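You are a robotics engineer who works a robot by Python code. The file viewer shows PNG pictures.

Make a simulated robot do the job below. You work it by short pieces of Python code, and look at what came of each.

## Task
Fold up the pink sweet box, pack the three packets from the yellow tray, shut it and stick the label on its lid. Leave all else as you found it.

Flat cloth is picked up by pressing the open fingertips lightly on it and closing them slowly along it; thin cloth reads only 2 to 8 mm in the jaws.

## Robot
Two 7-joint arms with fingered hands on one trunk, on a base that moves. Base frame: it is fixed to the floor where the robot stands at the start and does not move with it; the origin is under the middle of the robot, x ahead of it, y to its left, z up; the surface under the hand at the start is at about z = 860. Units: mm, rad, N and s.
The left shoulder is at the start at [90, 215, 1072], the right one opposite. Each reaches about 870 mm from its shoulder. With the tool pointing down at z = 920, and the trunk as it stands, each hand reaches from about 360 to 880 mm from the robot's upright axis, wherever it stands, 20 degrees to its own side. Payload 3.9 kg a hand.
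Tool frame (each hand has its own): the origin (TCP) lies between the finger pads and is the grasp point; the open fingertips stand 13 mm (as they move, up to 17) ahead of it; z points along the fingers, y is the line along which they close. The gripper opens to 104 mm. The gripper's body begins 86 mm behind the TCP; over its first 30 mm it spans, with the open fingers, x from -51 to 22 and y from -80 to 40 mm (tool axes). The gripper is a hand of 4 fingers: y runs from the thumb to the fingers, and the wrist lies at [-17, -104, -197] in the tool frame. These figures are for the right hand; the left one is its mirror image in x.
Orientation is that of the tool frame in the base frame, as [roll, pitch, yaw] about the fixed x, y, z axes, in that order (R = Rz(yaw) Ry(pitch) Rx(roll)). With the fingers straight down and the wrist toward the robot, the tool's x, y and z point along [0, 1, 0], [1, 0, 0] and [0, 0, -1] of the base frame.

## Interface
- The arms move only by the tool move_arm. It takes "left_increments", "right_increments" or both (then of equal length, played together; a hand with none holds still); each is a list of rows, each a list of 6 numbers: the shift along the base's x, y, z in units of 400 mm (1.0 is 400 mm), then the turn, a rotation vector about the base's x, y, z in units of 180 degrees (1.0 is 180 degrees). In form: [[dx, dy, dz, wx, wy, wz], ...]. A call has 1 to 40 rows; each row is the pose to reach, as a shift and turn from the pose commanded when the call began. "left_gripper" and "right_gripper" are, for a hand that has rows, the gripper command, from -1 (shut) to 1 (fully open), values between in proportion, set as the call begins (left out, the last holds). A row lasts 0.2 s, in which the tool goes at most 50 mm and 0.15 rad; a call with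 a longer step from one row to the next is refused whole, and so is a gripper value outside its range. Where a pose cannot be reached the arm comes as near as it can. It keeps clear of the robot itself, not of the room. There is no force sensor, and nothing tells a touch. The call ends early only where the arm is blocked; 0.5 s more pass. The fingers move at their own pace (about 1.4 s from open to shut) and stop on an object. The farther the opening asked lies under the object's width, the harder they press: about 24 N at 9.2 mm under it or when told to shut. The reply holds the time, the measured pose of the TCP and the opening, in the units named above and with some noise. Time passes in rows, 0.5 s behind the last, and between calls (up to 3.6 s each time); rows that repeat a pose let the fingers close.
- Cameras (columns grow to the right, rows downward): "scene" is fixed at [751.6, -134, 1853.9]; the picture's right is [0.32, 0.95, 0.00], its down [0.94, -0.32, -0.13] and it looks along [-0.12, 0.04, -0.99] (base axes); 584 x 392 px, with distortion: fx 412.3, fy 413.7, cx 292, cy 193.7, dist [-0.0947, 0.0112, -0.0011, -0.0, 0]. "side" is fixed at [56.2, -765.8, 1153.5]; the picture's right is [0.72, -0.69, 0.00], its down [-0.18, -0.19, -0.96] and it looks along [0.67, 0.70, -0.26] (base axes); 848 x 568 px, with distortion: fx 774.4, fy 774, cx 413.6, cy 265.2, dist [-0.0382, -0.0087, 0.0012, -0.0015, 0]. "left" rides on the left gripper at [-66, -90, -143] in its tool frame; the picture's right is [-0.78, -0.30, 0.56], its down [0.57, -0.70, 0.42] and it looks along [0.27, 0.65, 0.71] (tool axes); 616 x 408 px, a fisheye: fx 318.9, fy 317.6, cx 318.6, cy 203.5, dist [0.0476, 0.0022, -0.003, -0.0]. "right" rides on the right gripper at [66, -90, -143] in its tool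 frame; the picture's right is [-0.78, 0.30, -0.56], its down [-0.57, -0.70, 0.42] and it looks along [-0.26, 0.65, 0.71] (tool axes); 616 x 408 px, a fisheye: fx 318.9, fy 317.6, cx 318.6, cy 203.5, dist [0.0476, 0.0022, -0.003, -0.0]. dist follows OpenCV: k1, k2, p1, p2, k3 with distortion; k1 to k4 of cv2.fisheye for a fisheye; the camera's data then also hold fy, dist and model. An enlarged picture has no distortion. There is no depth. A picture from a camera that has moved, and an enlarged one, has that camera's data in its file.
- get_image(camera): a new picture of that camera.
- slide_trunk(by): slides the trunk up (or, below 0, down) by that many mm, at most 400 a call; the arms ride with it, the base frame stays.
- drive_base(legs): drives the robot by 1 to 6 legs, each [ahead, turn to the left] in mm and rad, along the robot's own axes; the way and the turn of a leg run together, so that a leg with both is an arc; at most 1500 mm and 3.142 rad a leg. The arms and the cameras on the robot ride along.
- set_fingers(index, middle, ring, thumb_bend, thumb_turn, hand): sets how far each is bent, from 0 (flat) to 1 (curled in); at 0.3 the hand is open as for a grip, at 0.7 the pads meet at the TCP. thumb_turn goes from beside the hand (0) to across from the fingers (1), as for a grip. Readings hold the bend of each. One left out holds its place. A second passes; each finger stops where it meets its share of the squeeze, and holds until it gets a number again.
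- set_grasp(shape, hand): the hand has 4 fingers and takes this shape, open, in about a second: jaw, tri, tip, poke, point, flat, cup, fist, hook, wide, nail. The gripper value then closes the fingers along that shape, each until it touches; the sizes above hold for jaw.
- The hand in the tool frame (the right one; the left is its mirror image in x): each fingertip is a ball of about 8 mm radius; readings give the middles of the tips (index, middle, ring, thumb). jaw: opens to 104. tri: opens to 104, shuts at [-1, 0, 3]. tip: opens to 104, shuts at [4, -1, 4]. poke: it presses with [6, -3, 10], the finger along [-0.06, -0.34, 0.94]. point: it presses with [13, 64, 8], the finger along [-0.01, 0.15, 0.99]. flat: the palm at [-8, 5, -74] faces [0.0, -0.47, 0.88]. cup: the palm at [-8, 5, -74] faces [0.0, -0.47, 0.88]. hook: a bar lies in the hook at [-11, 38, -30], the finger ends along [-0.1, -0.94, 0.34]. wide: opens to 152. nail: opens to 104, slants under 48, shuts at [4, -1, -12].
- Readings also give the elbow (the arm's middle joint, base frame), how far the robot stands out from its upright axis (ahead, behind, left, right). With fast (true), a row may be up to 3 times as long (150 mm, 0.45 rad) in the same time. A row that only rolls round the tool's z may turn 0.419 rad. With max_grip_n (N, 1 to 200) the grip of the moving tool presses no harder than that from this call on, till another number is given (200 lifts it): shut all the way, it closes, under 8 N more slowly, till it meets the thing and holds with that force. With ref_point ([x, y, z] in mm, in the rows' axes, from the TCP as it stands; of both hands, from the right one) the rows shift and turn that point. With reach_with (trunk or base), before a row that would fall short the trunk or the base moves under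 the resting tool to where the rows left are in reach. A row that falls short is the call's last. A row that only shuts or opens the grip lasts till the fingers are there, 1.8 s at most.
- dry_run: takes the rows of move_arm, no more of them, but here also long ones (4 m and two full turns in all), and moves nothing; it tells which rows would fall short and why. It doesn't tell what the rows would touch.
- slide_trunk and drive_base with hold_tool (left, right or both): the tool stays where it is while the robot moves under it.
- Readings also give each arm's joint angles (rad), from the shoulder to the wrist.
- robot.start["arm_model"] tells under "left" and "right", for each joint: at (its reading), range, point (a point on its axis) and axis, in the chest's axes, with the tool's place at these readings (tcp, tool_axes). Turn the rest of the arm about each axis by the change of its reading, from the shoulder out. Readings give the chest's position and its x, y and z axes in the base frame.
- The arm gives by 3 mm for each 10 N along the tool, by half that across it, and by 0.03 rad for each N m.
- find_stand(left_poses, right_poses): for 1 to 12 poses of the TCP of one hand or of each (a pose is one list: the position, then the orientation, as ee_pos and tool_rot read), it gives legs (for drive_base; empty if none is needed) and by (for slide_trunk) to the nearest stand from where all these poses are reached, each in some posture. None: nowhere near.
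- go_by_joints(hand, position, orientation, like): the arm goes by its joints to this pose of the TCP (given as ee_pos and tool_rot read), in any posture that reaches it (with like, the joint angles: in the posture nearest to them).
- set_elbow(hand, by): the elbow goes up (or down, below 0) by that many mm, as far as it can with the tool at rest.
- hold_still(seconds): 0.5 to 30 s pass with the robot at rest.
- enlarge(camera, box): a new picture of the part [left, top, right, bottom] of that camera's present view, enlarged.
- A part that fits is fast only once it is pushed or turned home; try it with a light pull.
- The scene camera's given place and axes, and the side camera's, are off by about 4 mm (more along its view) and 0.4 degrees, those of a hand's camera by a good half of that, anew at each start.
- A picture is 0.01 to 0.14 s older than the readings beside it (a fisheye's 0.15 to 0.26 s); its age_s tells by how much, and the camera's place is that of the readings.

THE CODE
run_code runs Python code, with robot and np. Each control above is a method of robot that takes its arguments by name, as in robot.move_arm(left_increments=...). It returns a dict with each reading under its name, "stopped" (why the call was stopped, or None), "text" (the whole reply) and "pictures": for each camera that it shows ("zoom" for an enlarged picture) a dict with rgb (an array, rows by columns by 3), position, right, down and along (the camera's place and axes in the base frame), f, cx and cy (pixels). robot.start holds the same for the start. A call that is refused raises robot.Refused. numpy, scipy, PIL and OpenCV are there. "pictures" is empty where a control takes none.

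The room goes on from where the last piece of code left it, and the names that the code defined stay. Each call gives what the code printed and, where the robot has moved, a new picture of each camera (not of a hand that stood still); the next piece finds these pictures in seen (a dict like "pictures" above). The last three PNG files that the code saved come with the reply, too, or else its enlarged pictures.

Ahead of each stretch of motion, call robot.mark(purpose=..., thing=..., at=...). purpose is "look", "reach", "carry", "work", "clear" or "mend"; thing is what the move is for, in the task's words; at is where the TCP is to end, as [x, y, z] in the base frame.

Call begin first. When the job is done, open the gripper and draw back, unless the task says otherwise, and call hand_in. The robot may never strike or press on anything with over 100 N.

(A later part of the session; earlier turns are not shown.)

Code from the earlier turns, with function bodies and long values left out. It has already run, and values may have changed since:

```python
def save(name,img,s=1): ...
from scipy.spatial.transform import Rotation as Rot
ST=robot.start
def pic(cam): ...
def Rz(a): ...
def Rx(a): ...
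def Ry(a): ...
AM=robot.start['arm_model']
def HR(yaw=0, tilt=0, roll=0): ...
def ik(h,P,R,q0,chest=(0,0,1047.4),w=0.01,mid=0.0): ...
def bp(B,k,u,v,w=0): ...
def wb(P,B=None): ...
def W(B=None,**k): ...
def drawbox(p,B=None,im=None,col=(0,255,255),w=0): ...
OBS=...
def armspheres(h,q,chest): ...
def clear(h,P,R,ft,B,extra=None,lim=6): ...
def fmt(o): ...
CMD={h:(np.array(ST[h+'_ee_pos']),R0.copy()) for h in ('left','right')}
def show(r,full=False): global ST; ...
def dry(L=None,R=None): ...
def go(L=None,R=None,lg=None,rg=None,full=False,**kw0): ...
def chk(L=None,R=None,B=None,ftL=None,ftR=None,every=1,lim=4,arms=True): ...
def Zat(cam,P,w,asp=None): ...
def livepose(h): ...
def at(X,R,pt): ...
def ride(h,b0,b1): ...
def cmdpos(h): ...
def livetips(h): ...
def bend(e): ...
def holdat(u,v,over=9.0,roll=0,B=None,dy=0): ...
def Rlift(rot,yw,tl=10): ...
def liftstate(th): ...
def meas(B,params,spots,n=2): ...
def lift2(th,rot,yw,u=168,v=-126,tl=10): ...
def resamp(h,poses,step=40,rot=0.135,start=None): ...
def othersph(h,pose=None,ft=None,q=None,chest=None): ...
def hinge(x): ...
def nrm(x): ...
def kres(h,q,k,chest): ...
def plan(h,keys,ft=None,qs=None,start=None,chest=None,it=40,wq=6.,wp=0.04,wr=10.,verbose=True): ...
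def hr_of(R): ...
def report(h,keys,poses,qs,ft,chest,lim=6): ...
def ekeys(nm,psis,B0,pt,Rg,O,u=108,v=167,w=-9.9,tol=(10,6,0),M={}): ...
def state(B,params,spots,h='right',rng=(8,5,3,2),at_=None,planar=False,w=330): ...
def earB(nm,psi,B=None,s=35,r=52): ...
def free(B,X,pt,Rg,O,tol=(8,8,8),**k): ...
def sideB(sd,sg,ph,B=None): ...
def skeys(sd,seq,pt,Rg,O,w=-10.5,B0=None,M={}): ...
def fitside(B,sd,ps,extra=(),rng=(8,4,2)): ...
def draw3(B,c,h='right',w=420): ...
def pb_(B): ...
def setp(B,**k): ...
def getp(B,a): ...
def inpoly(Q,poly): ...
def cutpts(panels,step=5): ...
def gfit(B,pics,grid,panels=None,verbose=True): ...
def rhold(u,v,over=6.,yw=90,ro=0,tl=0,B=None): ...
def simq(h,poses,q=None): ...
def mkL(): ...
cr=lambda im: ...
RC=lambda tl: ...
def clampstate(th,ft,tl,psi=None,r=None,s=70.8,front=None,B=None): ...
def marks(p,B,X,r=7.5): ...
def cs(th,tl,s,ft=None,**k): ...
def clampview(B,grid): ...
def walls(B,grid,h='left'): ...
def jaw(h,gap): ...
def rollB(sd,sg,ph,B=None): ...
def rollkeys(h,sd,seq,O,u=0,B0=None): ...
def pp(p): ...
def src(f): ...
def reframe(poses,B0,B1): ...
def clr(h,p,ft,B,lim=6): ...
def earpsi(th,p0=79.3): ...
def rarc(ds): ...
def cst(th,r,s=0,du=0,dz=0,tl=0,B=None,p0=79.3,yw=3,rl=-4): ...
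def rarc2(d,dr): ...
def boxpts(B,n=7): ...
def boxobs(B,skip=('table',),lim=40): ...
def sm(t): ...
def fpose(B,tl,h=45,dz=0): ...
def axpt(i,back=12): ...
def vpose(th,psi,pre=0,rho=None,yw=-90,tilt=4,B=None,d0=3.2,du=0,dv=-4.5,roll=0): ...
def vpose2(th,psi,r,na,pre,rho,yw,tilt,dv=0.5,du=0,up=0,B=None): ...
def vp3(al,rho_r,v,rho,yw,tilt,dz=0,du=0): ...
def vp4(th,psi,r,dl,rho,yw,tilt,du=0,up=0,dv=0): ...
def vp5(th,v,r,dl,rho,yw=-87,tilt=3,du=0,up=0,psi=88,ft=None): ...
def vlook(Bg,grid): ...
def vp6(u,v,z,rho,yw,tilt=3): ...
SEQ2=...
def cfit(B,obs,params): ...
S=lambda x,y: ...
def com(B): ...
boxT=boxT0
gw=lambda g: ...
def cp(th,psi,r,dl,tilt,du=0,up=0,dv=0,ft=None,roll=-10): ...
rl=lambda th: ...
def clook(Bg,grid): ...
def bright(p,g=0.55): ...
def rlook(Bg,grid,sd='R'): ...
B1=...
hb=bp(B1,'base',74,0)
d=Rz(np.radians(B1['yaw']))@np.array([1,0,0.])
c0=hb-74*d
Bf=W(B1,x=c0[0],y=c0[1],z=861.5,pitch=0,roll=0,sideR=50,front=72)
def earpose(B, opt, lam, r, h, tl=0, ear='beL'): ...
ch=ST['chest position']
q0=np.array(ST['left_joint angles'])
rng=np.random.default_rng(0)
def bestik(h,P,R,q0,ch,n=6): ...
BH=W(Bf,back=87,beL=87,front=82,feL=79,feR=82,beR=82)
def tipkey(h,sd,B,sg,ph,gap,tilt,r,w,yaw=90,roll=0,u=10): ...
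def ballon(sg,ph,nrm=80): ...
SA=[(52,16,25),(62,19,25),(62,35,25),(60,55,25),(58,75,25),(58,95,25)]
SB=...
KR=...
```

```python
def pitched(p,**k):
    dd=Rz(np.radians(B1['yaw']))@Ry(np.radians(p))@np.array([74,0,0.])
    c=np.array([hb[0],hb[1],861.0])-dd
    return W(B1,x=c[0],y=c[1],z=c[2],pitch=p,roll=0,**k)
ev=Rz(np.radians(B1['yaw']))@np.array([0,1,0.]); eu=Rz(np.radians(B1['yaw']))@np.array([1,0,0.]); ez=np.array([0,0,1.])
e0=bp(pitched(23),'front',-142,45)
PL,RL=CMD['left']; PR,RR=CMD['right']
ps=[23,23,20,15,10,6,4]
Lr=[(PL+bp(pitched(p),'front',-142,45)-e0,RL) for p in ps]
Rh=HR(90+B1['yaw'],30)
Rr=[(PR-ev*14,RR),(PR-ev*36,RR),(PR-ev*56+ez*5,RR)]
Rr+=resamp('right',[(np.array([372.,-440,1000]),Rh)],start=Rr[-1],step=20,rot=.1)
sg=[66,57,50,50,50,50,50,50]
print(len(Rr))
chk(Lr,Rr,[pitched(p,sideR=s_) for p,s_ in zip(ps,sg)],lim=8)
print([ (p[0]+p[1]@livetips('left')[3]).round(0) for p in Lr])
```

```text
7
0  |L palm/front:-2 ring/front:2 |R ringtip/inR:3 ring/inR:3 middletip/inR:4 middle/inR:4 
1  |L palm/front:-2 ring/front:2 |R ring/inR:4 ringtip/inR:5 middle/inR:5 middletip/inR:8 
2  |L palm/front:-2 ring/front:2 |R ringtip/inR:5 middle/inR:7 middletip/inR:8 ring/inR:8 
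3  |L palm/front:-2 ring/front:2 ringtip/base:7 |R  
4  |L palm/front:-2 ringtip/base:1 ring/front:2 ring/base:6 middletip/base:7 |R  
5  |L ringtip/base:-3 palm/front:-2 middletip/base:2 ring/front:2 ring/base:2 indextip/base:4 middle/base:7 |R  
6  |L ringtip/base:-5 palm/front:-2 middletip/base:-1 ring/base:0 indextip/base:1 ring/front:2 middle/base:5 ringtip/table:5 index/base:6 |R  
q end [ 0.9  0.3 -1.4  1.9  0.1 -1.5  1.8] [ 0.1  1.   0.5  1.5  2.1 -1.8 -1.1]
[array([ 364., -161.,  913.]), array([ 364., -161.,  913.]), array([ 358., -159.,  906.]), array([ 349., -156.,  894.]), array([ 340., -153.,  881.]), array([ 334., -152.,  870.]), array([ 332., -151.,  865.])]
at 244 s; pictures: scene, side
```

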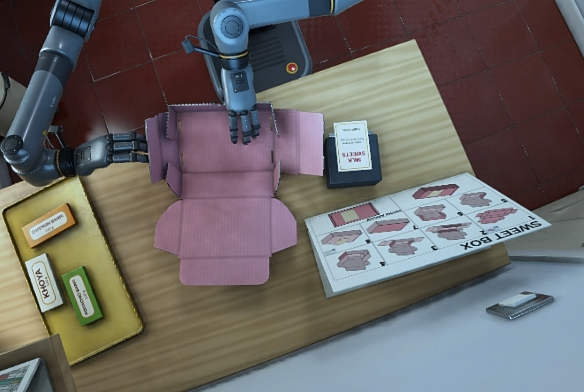

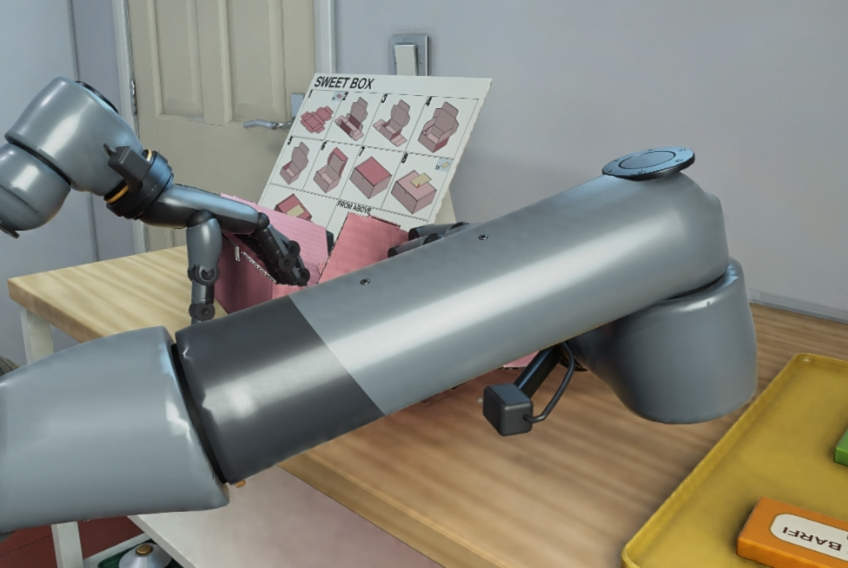

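```python
robot.mark(purpose='mend',thing='pink sweet box',at=Lr[-1][0].round(0).tolist())
r=go(Lr,Rr)
zs=Zat('scene',np.array([500,-210,900.]),300); zd=Zat('side',np.array([490,-220,920.]),560); pr=pic('right'); pl=pic('left')
B2=gfit(Bf,[zs,zd,pl,pr],[{'x':(10,2),'y':(10,2),'yaw':(4,1)},{'x':(3,1),'y':(3,1),'yaw':(1,.5)},{'back':(5,1)},{'front':(6,1)},{'sideR':(8,1),'inR':(10,2)},{'sideL':(6,1)},{'feL':(15,2)},{'feR':(15,2)},{'beL':(15,2)},{'beR':(15,2)},{'lid':(6,1)}])
save('a.png',drawbox(zs,B2),1.5); save('b.png',drawbox(zd,B2),1.2); save('c.png',np.vstack([drawbox(pl,B2),drawbox(pr,B2)]),1.3)
```

```text
t 246.3 stopped None chest [-85.4, 0.7, 1179.7]
  left [ 386.9 -148.4  872.6] dev [-0.2 -0.5 -0.8] [-0.1 -0.1  0.1] gap 96.0 q [ 0.9  0.3 -1.4  1.9  0.1 -1.5  1.8]
  right [ 371.7 -441.2  998.8] dev [-0.3 -1.2 -1.2] [-0.2  0.2  0. ] gap 60.4 q [ 0.   1.1  0.5  1.5  2.2 -1.7 -1.2]
  TXT ["left joints allow a turn about the tool's z of: [2.967, -0.873]", "right joints allow a turn about the tool's z of: [4.538, -1.745]"]
gfit {'x': 455.2, 'y': -188.2, 'yaw': -17.9, 'back': 39.0, 'front': 71.7, 'sideR': 51.9, 'inR': 13.2, 'sideL': 38.7, 'feL': 91.7, 'feR': 77.0, 'beL': 78.7, 'beR': 76.1, 'lid': -0.0} 816
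at 246 s; pictures: scene, right, left, side, a.png, b.png, c.png
```

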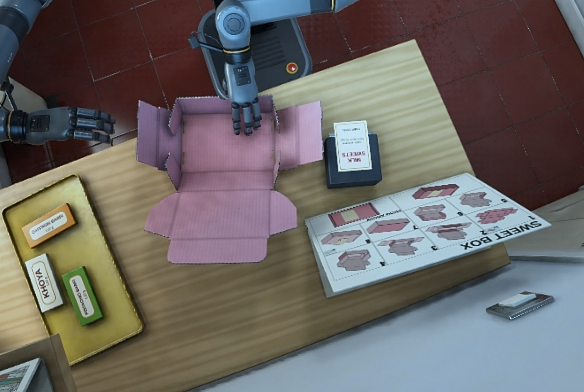

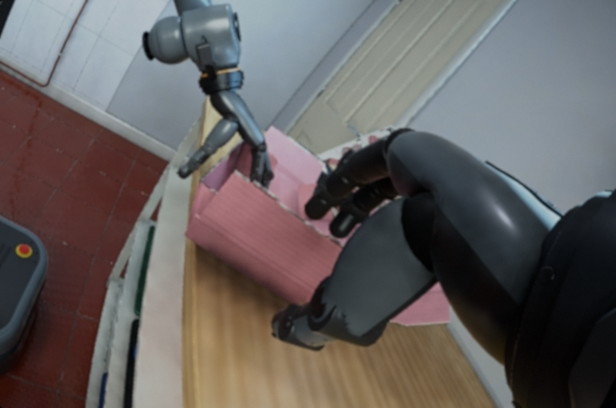

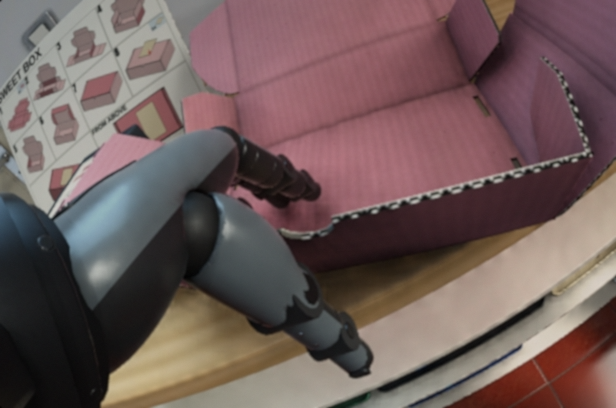

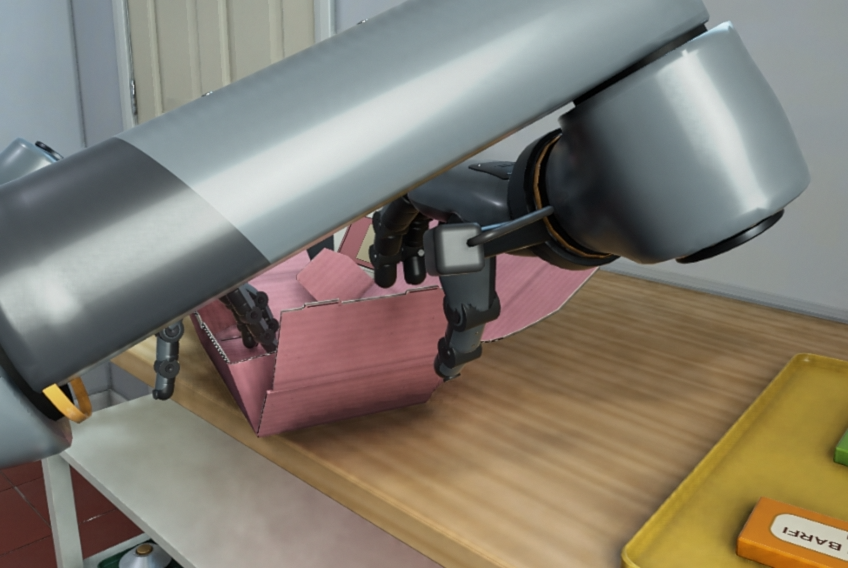

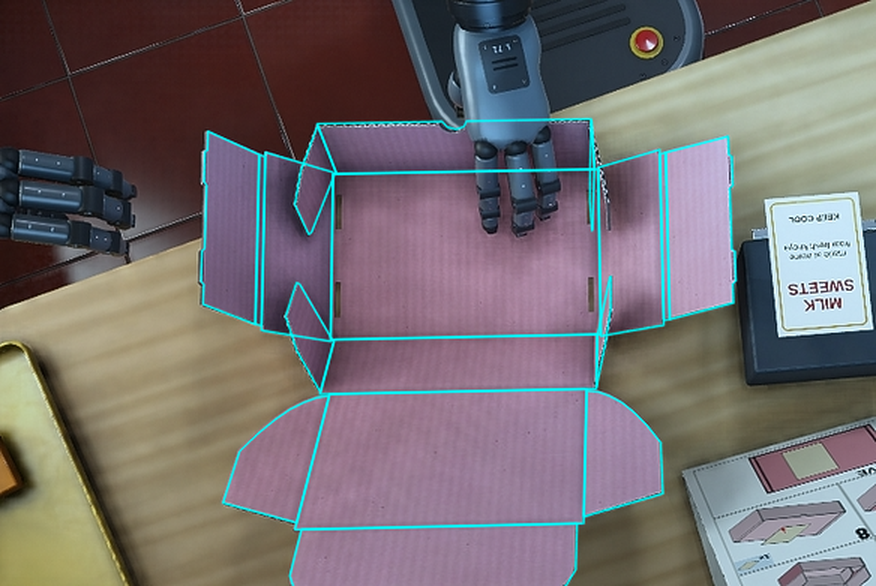

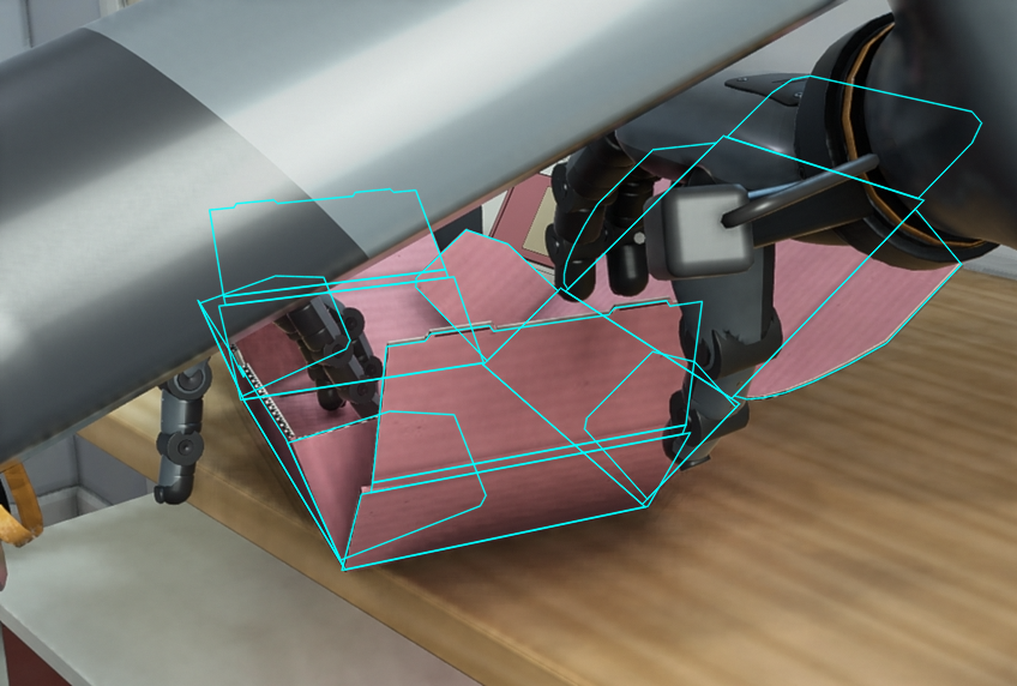

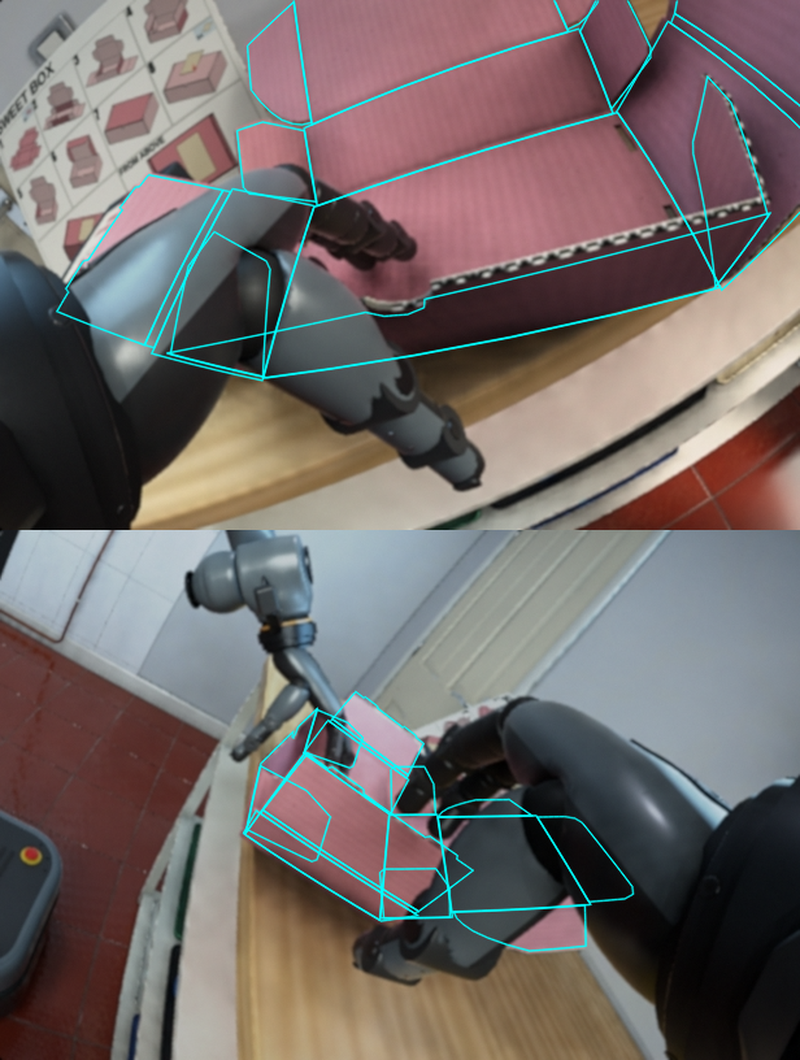

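```python
BOX=W(B2,feL=79.,front=73.)
Pe,Re=earpose(BOX,1,58,40,33)
pre=(Pe-Re[:,2]*58-np.array([85,0,0]),Re)
PL,RL=CMD['left']
Rm=lambda f: Rot.from_rotvec(Rot.from_matrix(Re@RL.T).as_rotvec()*f).as_matrix()@RL
Lr=[(PL+ez*20,RL),(PL+ez*55,RL),(PL+ez*90,Rm(.05))]
Lr+=resamp('left',[(np.array([425.,-118,985]),Rm(.5)),pre],start=Lr[-1],rot=.145)
print(len(Lr),pre[0]); chk(Lr,None,BOX,ftL=jaw('left',60),lim=12)
print(dry(Lr,None))
```

```text
17 [475.4 -84.2 973. ]
0  |L  |R  
1  |L thumbtip/front:10 thumb/front:12 |R  
2  |L  |R  
3  |L  |R  
4  |L  |R  
5  |L  |R  
6  |L  |R  
7  |L  |R  
8  |L  |R  
9  |L  |R  
10  |L  |R  
11  |L  |R  
12  |L  |R  
13  |L  |R  
14  |L  |R  
15  |L  |R  
16  |L  |R  
q end [ 1.2  0.6 -0.9  1.4  1.9 -1.2 -1.1] [ 0.   1.1  0.5  1.5  2.2 -1.7 -1.2]
DRY ['every row is in reach']
True
at 246 s; pictures: scene, side
```

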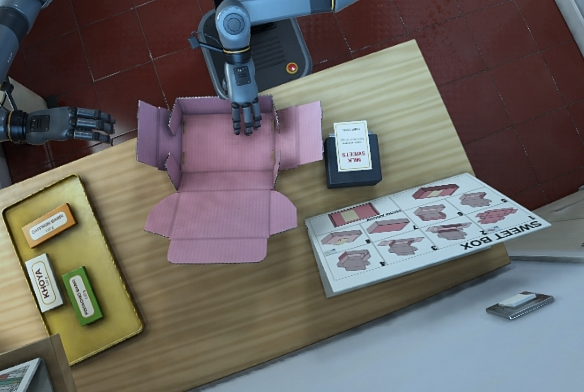

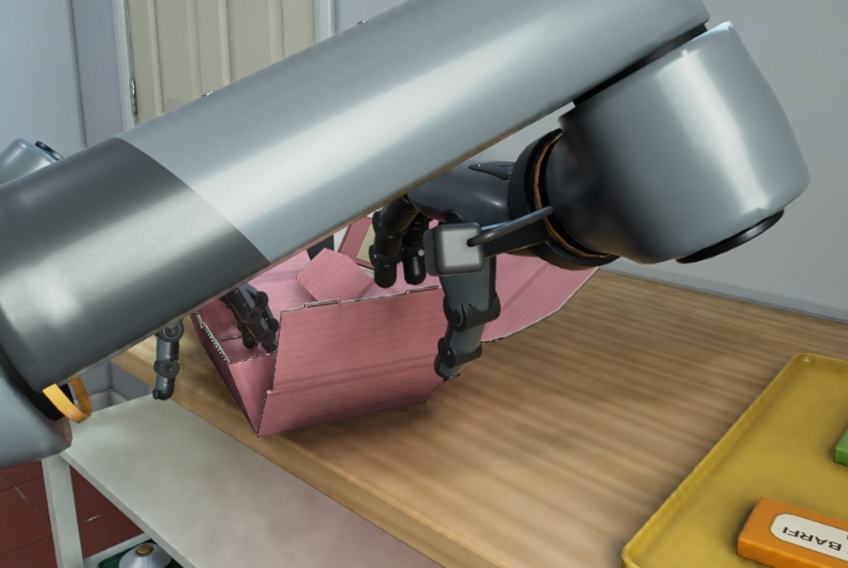

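```python
robot.mark(purpose='reach',thing='left back ear of the sweet box',at=Pe.round(0).tolist())
r=go(Lr,None,lg=gw(60),full=True)
```

```text
t 250.2 stopped None chest [-85.4, 0.7, 1179.8]
  left [473.4 -84.1 971.4] dev [-2.   0.1 -1.6] [-0.1 -0.  -0.2] gap 58.3 q [ 1.3  0.6 -1.   1.4  2.  -1.2 -1.1]
     wide [0.47, 0.47, 0.47, 0.48, 1.0] [[-10.7, 36.9, 3.1], [10.9, 38.4, 3.9], [32.7, 37.9, -0.5], [0.2, -38.5, 3.1]] [279.9, 294.9, 1142.1]
  right [ 371.6 -441.1  999.1] dev [-0.4 -1.1 -0.9] [0.  0.2 0.2] gap 60.4 q [ 0.   1.1  0.5  1.5  2.2 -1.7 -1.2]
     jaw [0.47, 0.47, 0.47, 0.46, 1.0] [[10.1, 37.7, 4.3], [-10.8, 38.4, 4.7], [-33.2, 38.1, 0.2], [-0.3, -40.0, 3.3]] [20.6, -484.7, 1055.3]
  TXT ["left joints allow a turn about the tool's z of: [2.094, -3.665]"]
at 250 s; pictures: scene, left, side
```

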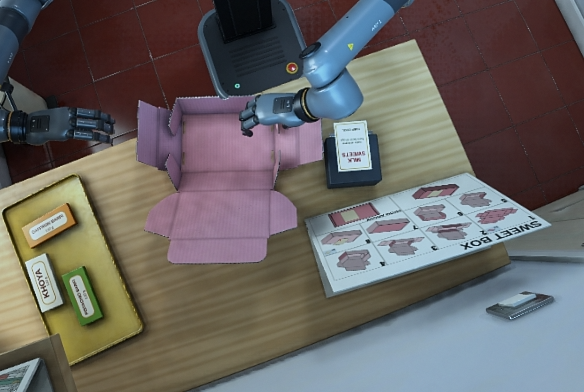

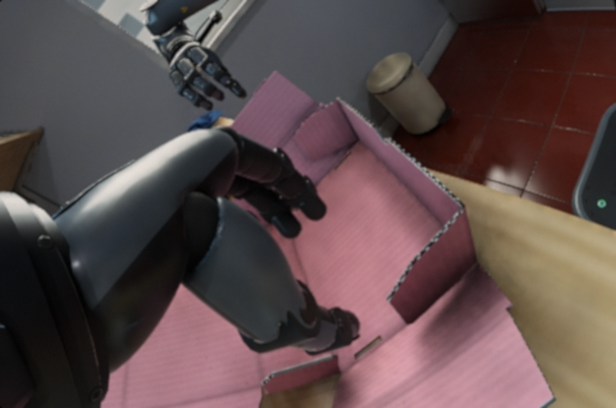

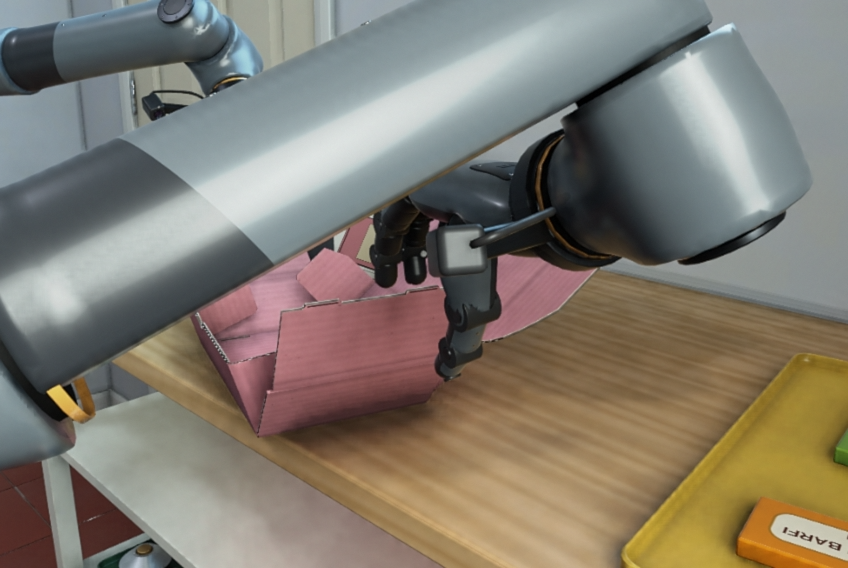

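```python
b0=ST['robot x, y, heading']
r=robot.drive_base(legs=[[85,0]],hold_tool='right'); ST=r
ride('left',b0,r['robot x, y, heading'])
print(r['robot x, y, heading'])
for h in ('left','right'):
    c=cmdpos(h); print(h,c.round(1),CMD[h][0].round(1))
show(r)
zs=Zat('scene',np.array([500,-190,900.]),260); zd=Zat('side',np.array([490,-200,920.]),480); pr=pic('right'); pl=pic('left')
B2=gfit(BOX,[zs,zd,pl,pr],[{'x':(3,1),'y':(3,1),'yaw':(1,.5)},{'back':(3,1)},{'front':(4,1)},{'sideR':(4,1),'inR':(6,2)},{'sideL':(3,1)},{'feL':(8,2)},{'feR':(8,2)},{'beL':(8,2)},{'beR':(8,2)}])
save('a.png',drawbox(zs,B2),1.5); save('c.png',np.vstack([drawbox(pl,B2),drawbox(pr,B2)]),1.3)
```

```text
[1.3, 0.1, -0.002]
left [559.9 -83.5 972.7] [561.  -81.3 973. ]
right [ 372.8 -440.2  999.7] [ 372. -440. 1000.]
t 252.8 stopped None chest [0.4, -1.2, 1175.6]
  left [559.3 -84.  971.3] dev [-1.7 -2.7 -1.7] [ 0.1 -0.  -0. ] gap 58.3 q [ 1.3  0.6 -1.   1.4  2.  -1.2 -1.1]
  right [ 372.9 -441.   999.7] dev [ 0.9 -1.  -0.3] [-0.1  0.   0.1] gap 60.4 q [-0.3  1.   0.7  1.8  2.3 -1.7 -1.2]
gfit {'x': 452.8, 'y': -191.0, 'yaw': -17.7, 'back': 38.5, 'front': 72.7, 'sideR': 53.4, 'inR': 10.5, 'sideL': 38.5, 'feL': 80.3, 'feR': 79.4, 'beL': 79.1, 'beR': 79.1} 880
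at 253 s; pictures: scene, left, side, a.png, c.png
```

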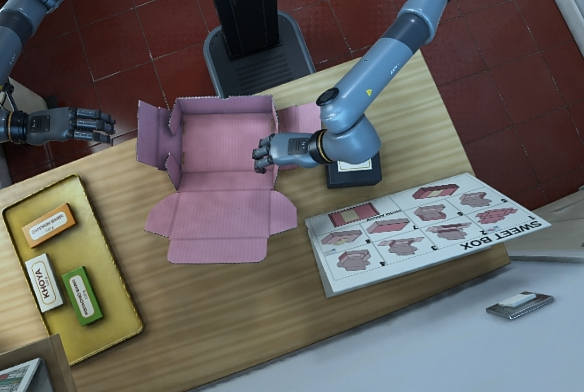

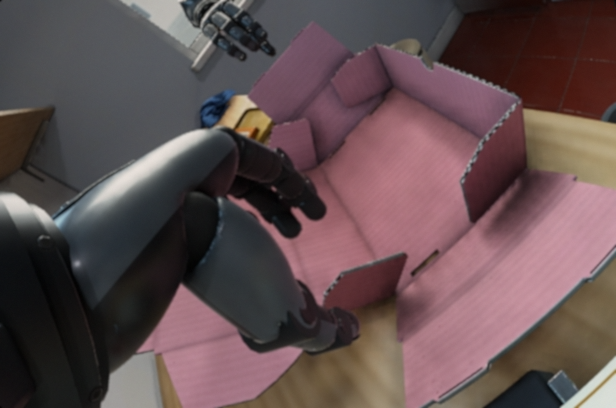

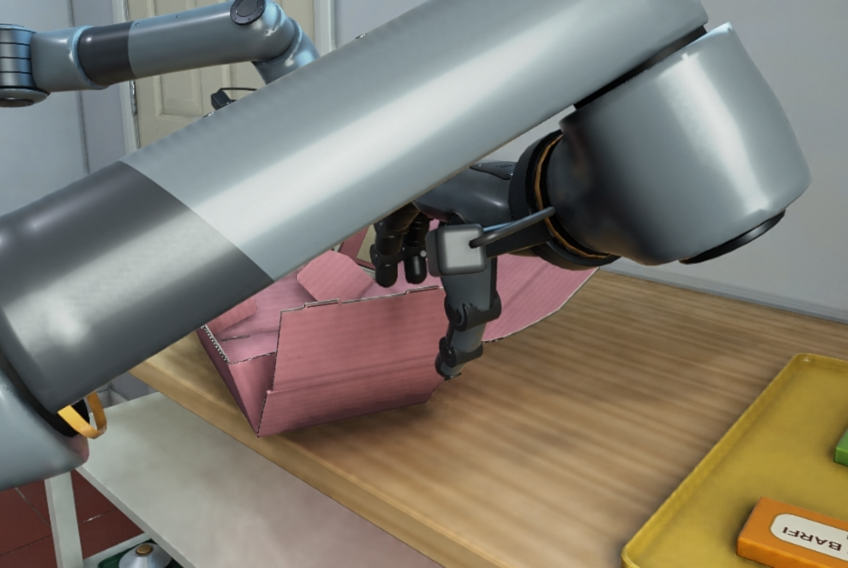

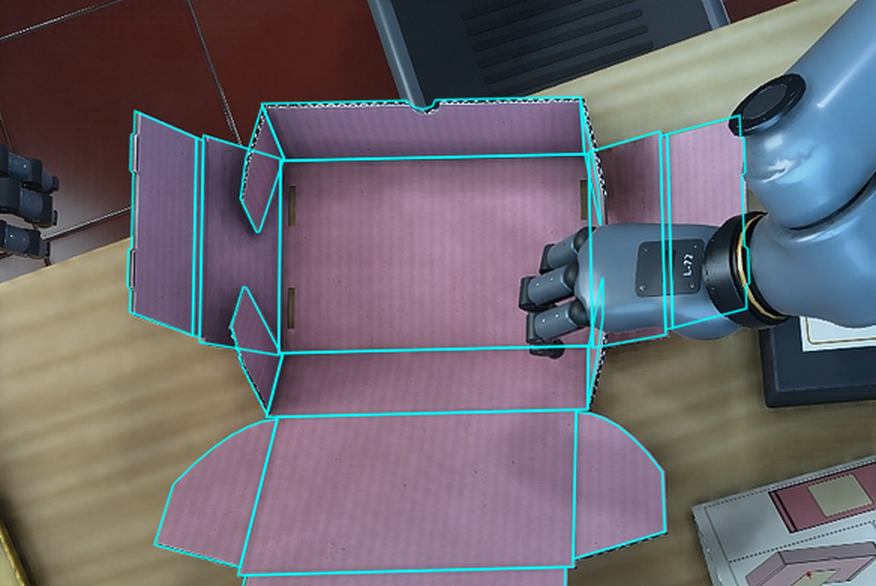

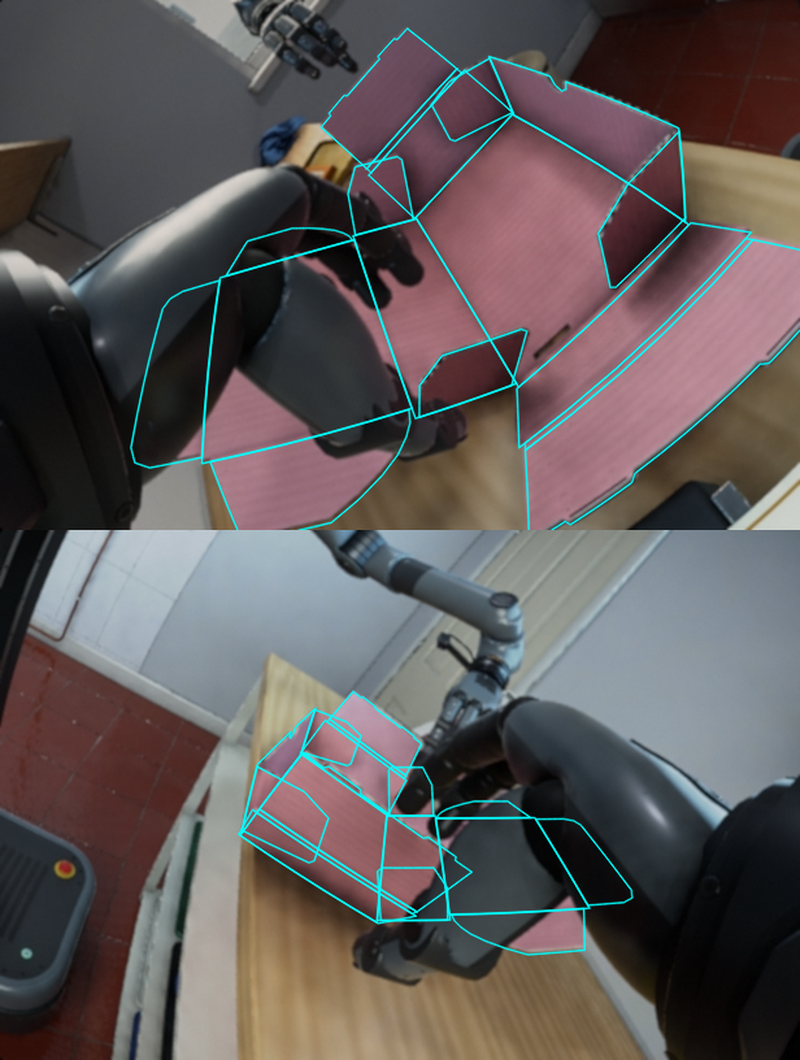

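```python
BOX=B2
for h in ('left','right'): CMD[h]=(cmdpos(h),CMD[h][1])
LAM,ER,EH=58,40,33
Pe,Re=earpose(BOX,1,LAM,ER,EH)
Pe=Pe+np.array([.5,.5,1.])
Lr=[(Pe-Re[:,2]*k,Re) for k in (40,18,5,0)]
chk(Lr,None,BOX,ftL=jaw('left',34),lim=12)
if dry(Lr,None):
    r=go(Lr,None,lg=gw(34))
    X=[livepose('left')[0]+livepose('left')[1]@t for t in livetips('left')]
    T=boxT(BOX)['beL']; print(((np.array(X)-T[1])@T[0]-[74,113.3,0]).round(1))
    pl=pic('left'); zl=Zat('left',Pe,200)
    save('a.png',marks(zl,BOX,X),1.3)
```

```text
0  |L  |R  
1  |L  |R  
2  |L  |R  
3  |L thumbtip/sideL:10 thumb/sideL:11 |R  
q end [ 1.2  0.5 -1.1  1.4  1.9 -1.1 -1.1] [-0.3  1.   0.7  1.8  2.3 -1.7 -1.2]
DRY ['every row is in reach']
t 254.6 stopped None chest [0.1, -1.1, 1175.6]
  left [560.9 -98.6 917.8] dev [-0.8 -1.   0.6] [ 0.2 -0.   0.2] gap 32.2 q [ 1.2  0.5 -1.1  1.4  1.9 -1.1 -1.1]
  right [ 372.5 -441.1  999.8] dev [-0.3 -0.9  0.1] [-0.1 -0.   0.1] gap 60.4 q [-0.3  1.   0.7  1.8  2.3 -1.7 -1.2]
  TXT ["left joints allow a turn about the tool's z of: [1.222, -3.665]"]
[[ 25.8  45.9  25.1]
 [ 43.1  34.6  24.7]
 [ 62.5  27.9  24.6]
 [ 33.4  42.  -26.4]]
at 255 s; pictures: scene, left, side, a.png
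```

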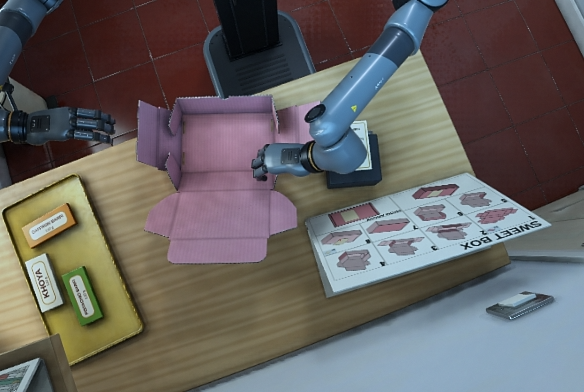

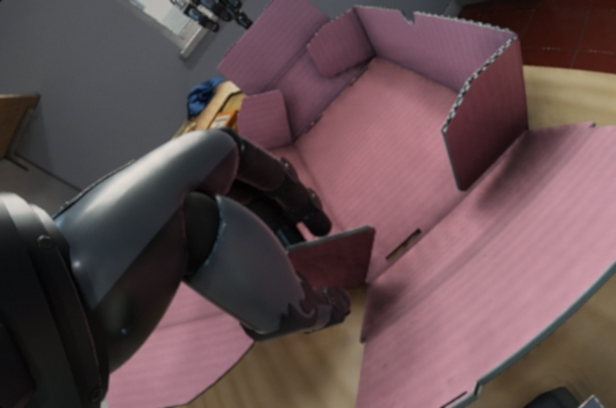

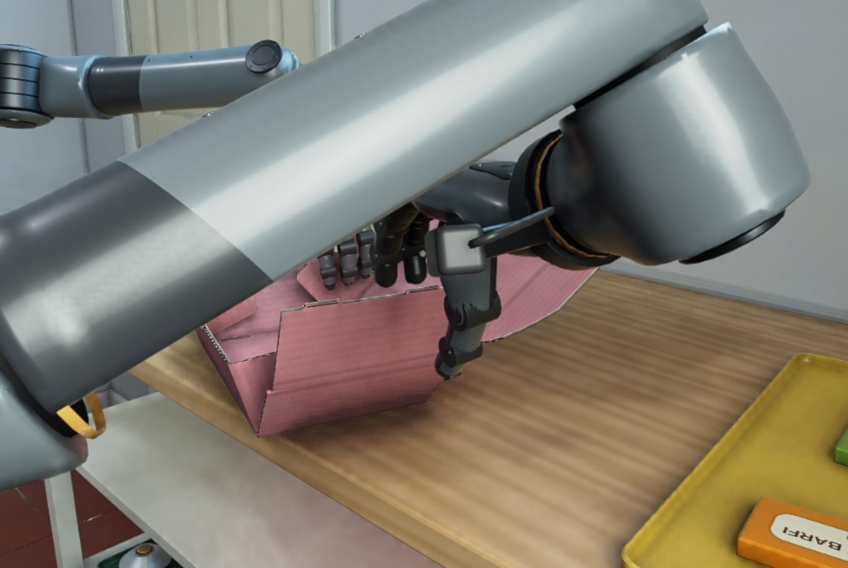

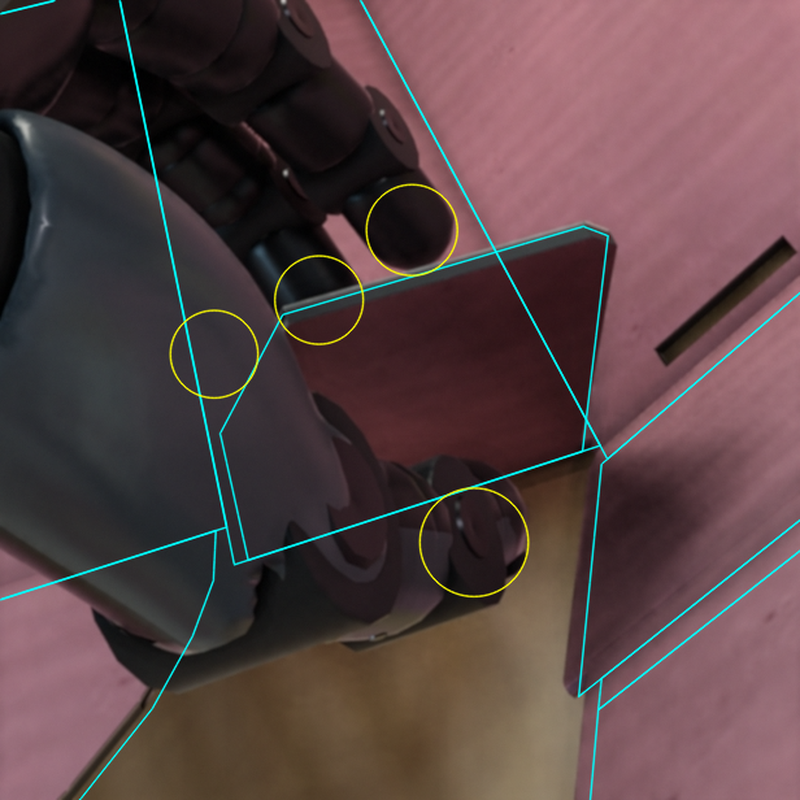

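```python
def relto(B,pan,pose):
    R,t=boxT(B)[pan]; return (R.T@(pose[0]-t),R.T@pose[1])
def absfrom(B,pan,rel):
    R,t=boxT(B)[pan]; return (t+R@rel[0],R@rel[1])
REL=relto(BOX,'beL',CMD['left'])
sw=[(41,79.5,.3),(46,80.5,.8),(53,82,1.2),(60,83.5,1.5),(67,85,1.8),(73,86,2),(78,87,2),(81,87.5,2)]
Bs=[W(BOX,back=a,beL=b) for a,b,c in sw]
Lr=[CMD['left']]+[(absfrom(B,'beL',REL)[0]-ez*c,absfrom(B,'beL',REL)[1]) for B,(a,b,c) in zip(Bs,sw)]
chk(Lr,None,[BOX]+Bs,ftL=jaw('left',3),lim=8)
print(dry(Lr,None))
```

```text
0  |L indextip/beL:-0 ringtip/beL:-0 middletip/beL:-0 thumbtip/beL:1 index/beL:3 ring/beL:4 thumb/beL:4 middle/beL:4 |R  
1  |L indextip/beL:-0 ringtip/beL:-0 middletip/beL:-0 thumbtip/beL:1 index/beL:3 ring/beL:4 middle/beL:4 thumb/beL:4 |R  
2  |L indextip/beL:-0 ringtip/beL:-0 middletip/beL:-0 thumbtip/beL:1 index/beL:3 ring/beL:4 middle/beL:4 thumb/beL:4 |R  
3  |L indextip/beL:-0 ringtip/beL:-0 middletip/beL:-0 thumbtip/beL:1 index/beL:3 ring/beL:4 middle/beL:4 thumb/beL:4 |R  
4  |L indextip/beL:-0 ringtip/beL:-0 middletip/beL:-0 thumbtip/beL:1 index/beL:3 ring/beL:4 middle/beL:4 thumb/beL:4 |R  
5  |L indextip/beL:-0 ringtip/beL:-0 middletip/beL:-0 thumbtip/beL:1 index/beL:3 ring/beL:4 middle/beL:4 thumb/beL:4 |R  
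6  |L indextip/beL:-0 ringtip/beL:-0 middletip/beL:-0 thumbtip/beL:1 index/beL:3 ring/beL:4 middle/beL:4 thumb/beL:4 |R  
7  |L indextip/beL:-0 ringtip/beL:-0 middletip/beL:-0 thumbtip/beL:1 index/beL:3 ring/beL:4 middle/beL:4 thumb/beL:4 |R  
8  |L indextip/beL:-0 ringtip/beL:-0 middletip/beL:-0 thumbtip/beL:1 index/beL:3 ring/beL:4 middle/beL:4 thumb/beL:4 |R  
q end [ 0.8  0.7 -1.1  2.1  0.6 -0.6 -0.7] [-0.3  1.   0.7  1.8  2.3 -1.7 -1.2]
DRY ['every row is in reach']
True
at 255 s; pictures: scene, side
```

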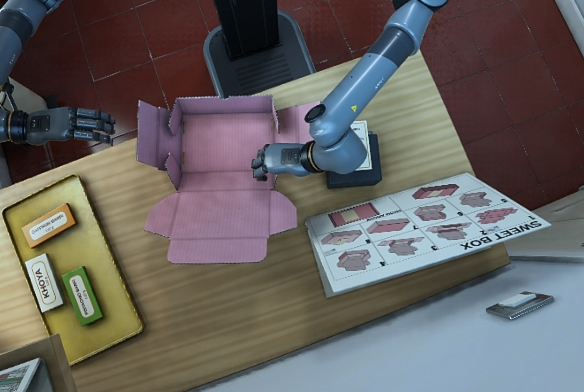

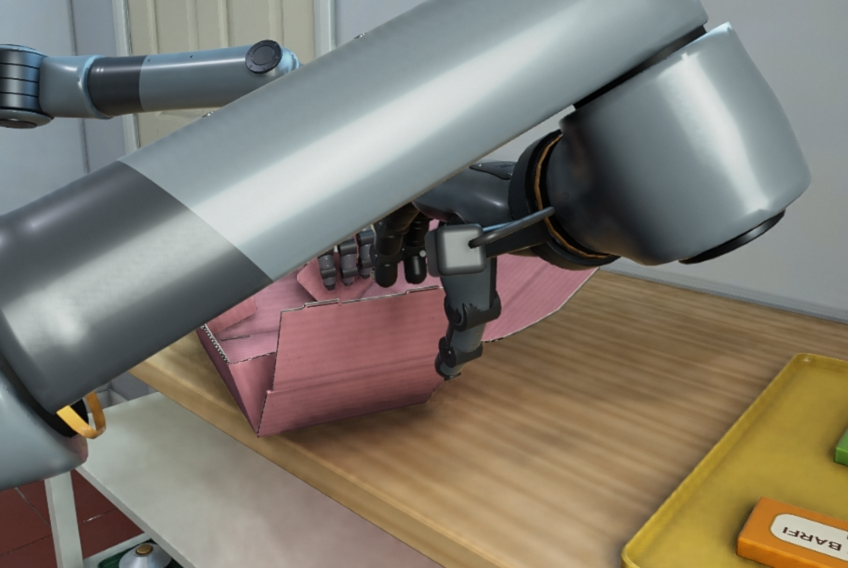

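```python
robot.mark(purpose='work',thing='back wall of the sweet box',at=Lr[-1][0].round(0).tolist())
r=go([CMD['left']],None,lg=-1,full=True)
if r['left_finger_gap']<8:
    r=go(Lr[1:],None,full=True)
def look(Bg,grid,cz=None,w=260):
    global zs,zd,pr,pl
    c=np.array([Bg['x']+20,Bg['y'],915.])
    zs=Zat('scene',c,w); zd=Zat('side',c,480); pr=pic('right'); pl=pic('left')
    B=gfit(Bg,[zs,zd,pl,pr],grid)
    save('a.png',drawbox(zs,B),1.5); save('b.png',drawbox(zd,B),1.1); save('c.png',np.vstack([drawbox(pl,B),drawbox(pr,B)]),1.3)
    return B
B2=look(W(BOX,back=82,beL=87,beR=84),[{'x':(8,2),'y':(8,2),'yaw':(6,1)},{'back':(8,1)},{'x':(2,1),'y':(2,1),'yaw':(1,.5)},{'front':(6,1)},{'sideR':(6,1),'inR':(6,2)},{'sideL':(3,1)},{'feL':(8,2)},{'feR':(8,2)},{'beL':(8,2)},{'beR':(8,2)}])
```

```text
t 256.3 stopped None chest [0.4, -1.2, 1175.6]
  left [561.2 -98.1 917.8] dev [-0.5 -0.5  0.6] [ 0.3 -0.2 -0. ] gap 0.1 q [ 1.2  0.5 -1.1  1.4  1.9 -1.1 -1.1]
     wide [0.7, 0.71, 0.71, 0.7, 1.0] [[-7.2, 5.9, 4.4], [11.5, 5.9, 4.7], [30.3, 4.4, 1.2], [0.4, -8.2, 3.1]] [365.8, 275.0, 1120.4]
  right [ 372.6 -441.2  999.6] dev [-0.2 -1.  -0.1] [-0.1  0.   0.1] gap 60.4 q [-0.3  1.   0.7  1.8  2.3 -1.7 -1.2]
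     jaw [0.47, 0.47, 0.47, 0.46, 1.0] [[10.1, 37.7, 4.3], [-10.8, 38.4, 4.7], [-33.2, 38.1, 0.2], [-0.3, -40.0, 3.3]] [22.4, -477.2, 1040.1]
  TXT ["left joints allow a turn about the tool's z of: [1.222, -3.665]"]
t 258.5 stopped None chest [-2.1, 0.1, 1176.4]
  left [521.3 -93.  903.7] dev [-1.5 -1.1  2.1] [ 0.1 -0.  -0.3] gap 0.1 q [ 0.8  0.8 -1.2  2.1  0.6 -0.6 -0.6]
     wide [0.7, 0.71, 0.71, 0.7, 1.0] [[-7.2, 5.9, 4.4], [10.4, 5.2, 2.6], [30.2, 4.7, 0.4], [0.5, -7.2, 2.6]] [289.9, 377.2, 1051.0]
  right [ 372.4 -440.9  999.6] dev [-0.4 -0.7 -0.1] [-0.1 -0.   0.1] gap 60.4 q [-0.3  1.   0.7  1.8  2.3 -1.7 -1.2]
     jaw [0.47, 0.47, 0.47, 0.46, 1.0] [[10.1, 37.7, 4.3], [-10.8, 38.4, 4.7], [-33.2, 38.1, 0.2], [-0.3, -40.0, 3.3]] [23.8, -475.9, 1040.9]
  TXT ["left joints allow a turn about the tool's z of: [3.316, -1.222]"]
gfit {'x': 456.7, 'y': -193.5, 'yaw': -14.1, 'back': 80.0, 'front': 72.7, 'sideR': 52.7, 'inR': 6.2, 'sideL': 35.5, 'feL': 76.3, 'feR': 80.5, 'beL': 93.8, 'beR': 84.0} 994
at 258 s; pictures: scene, left, side, a.png, b.png, c.png
```

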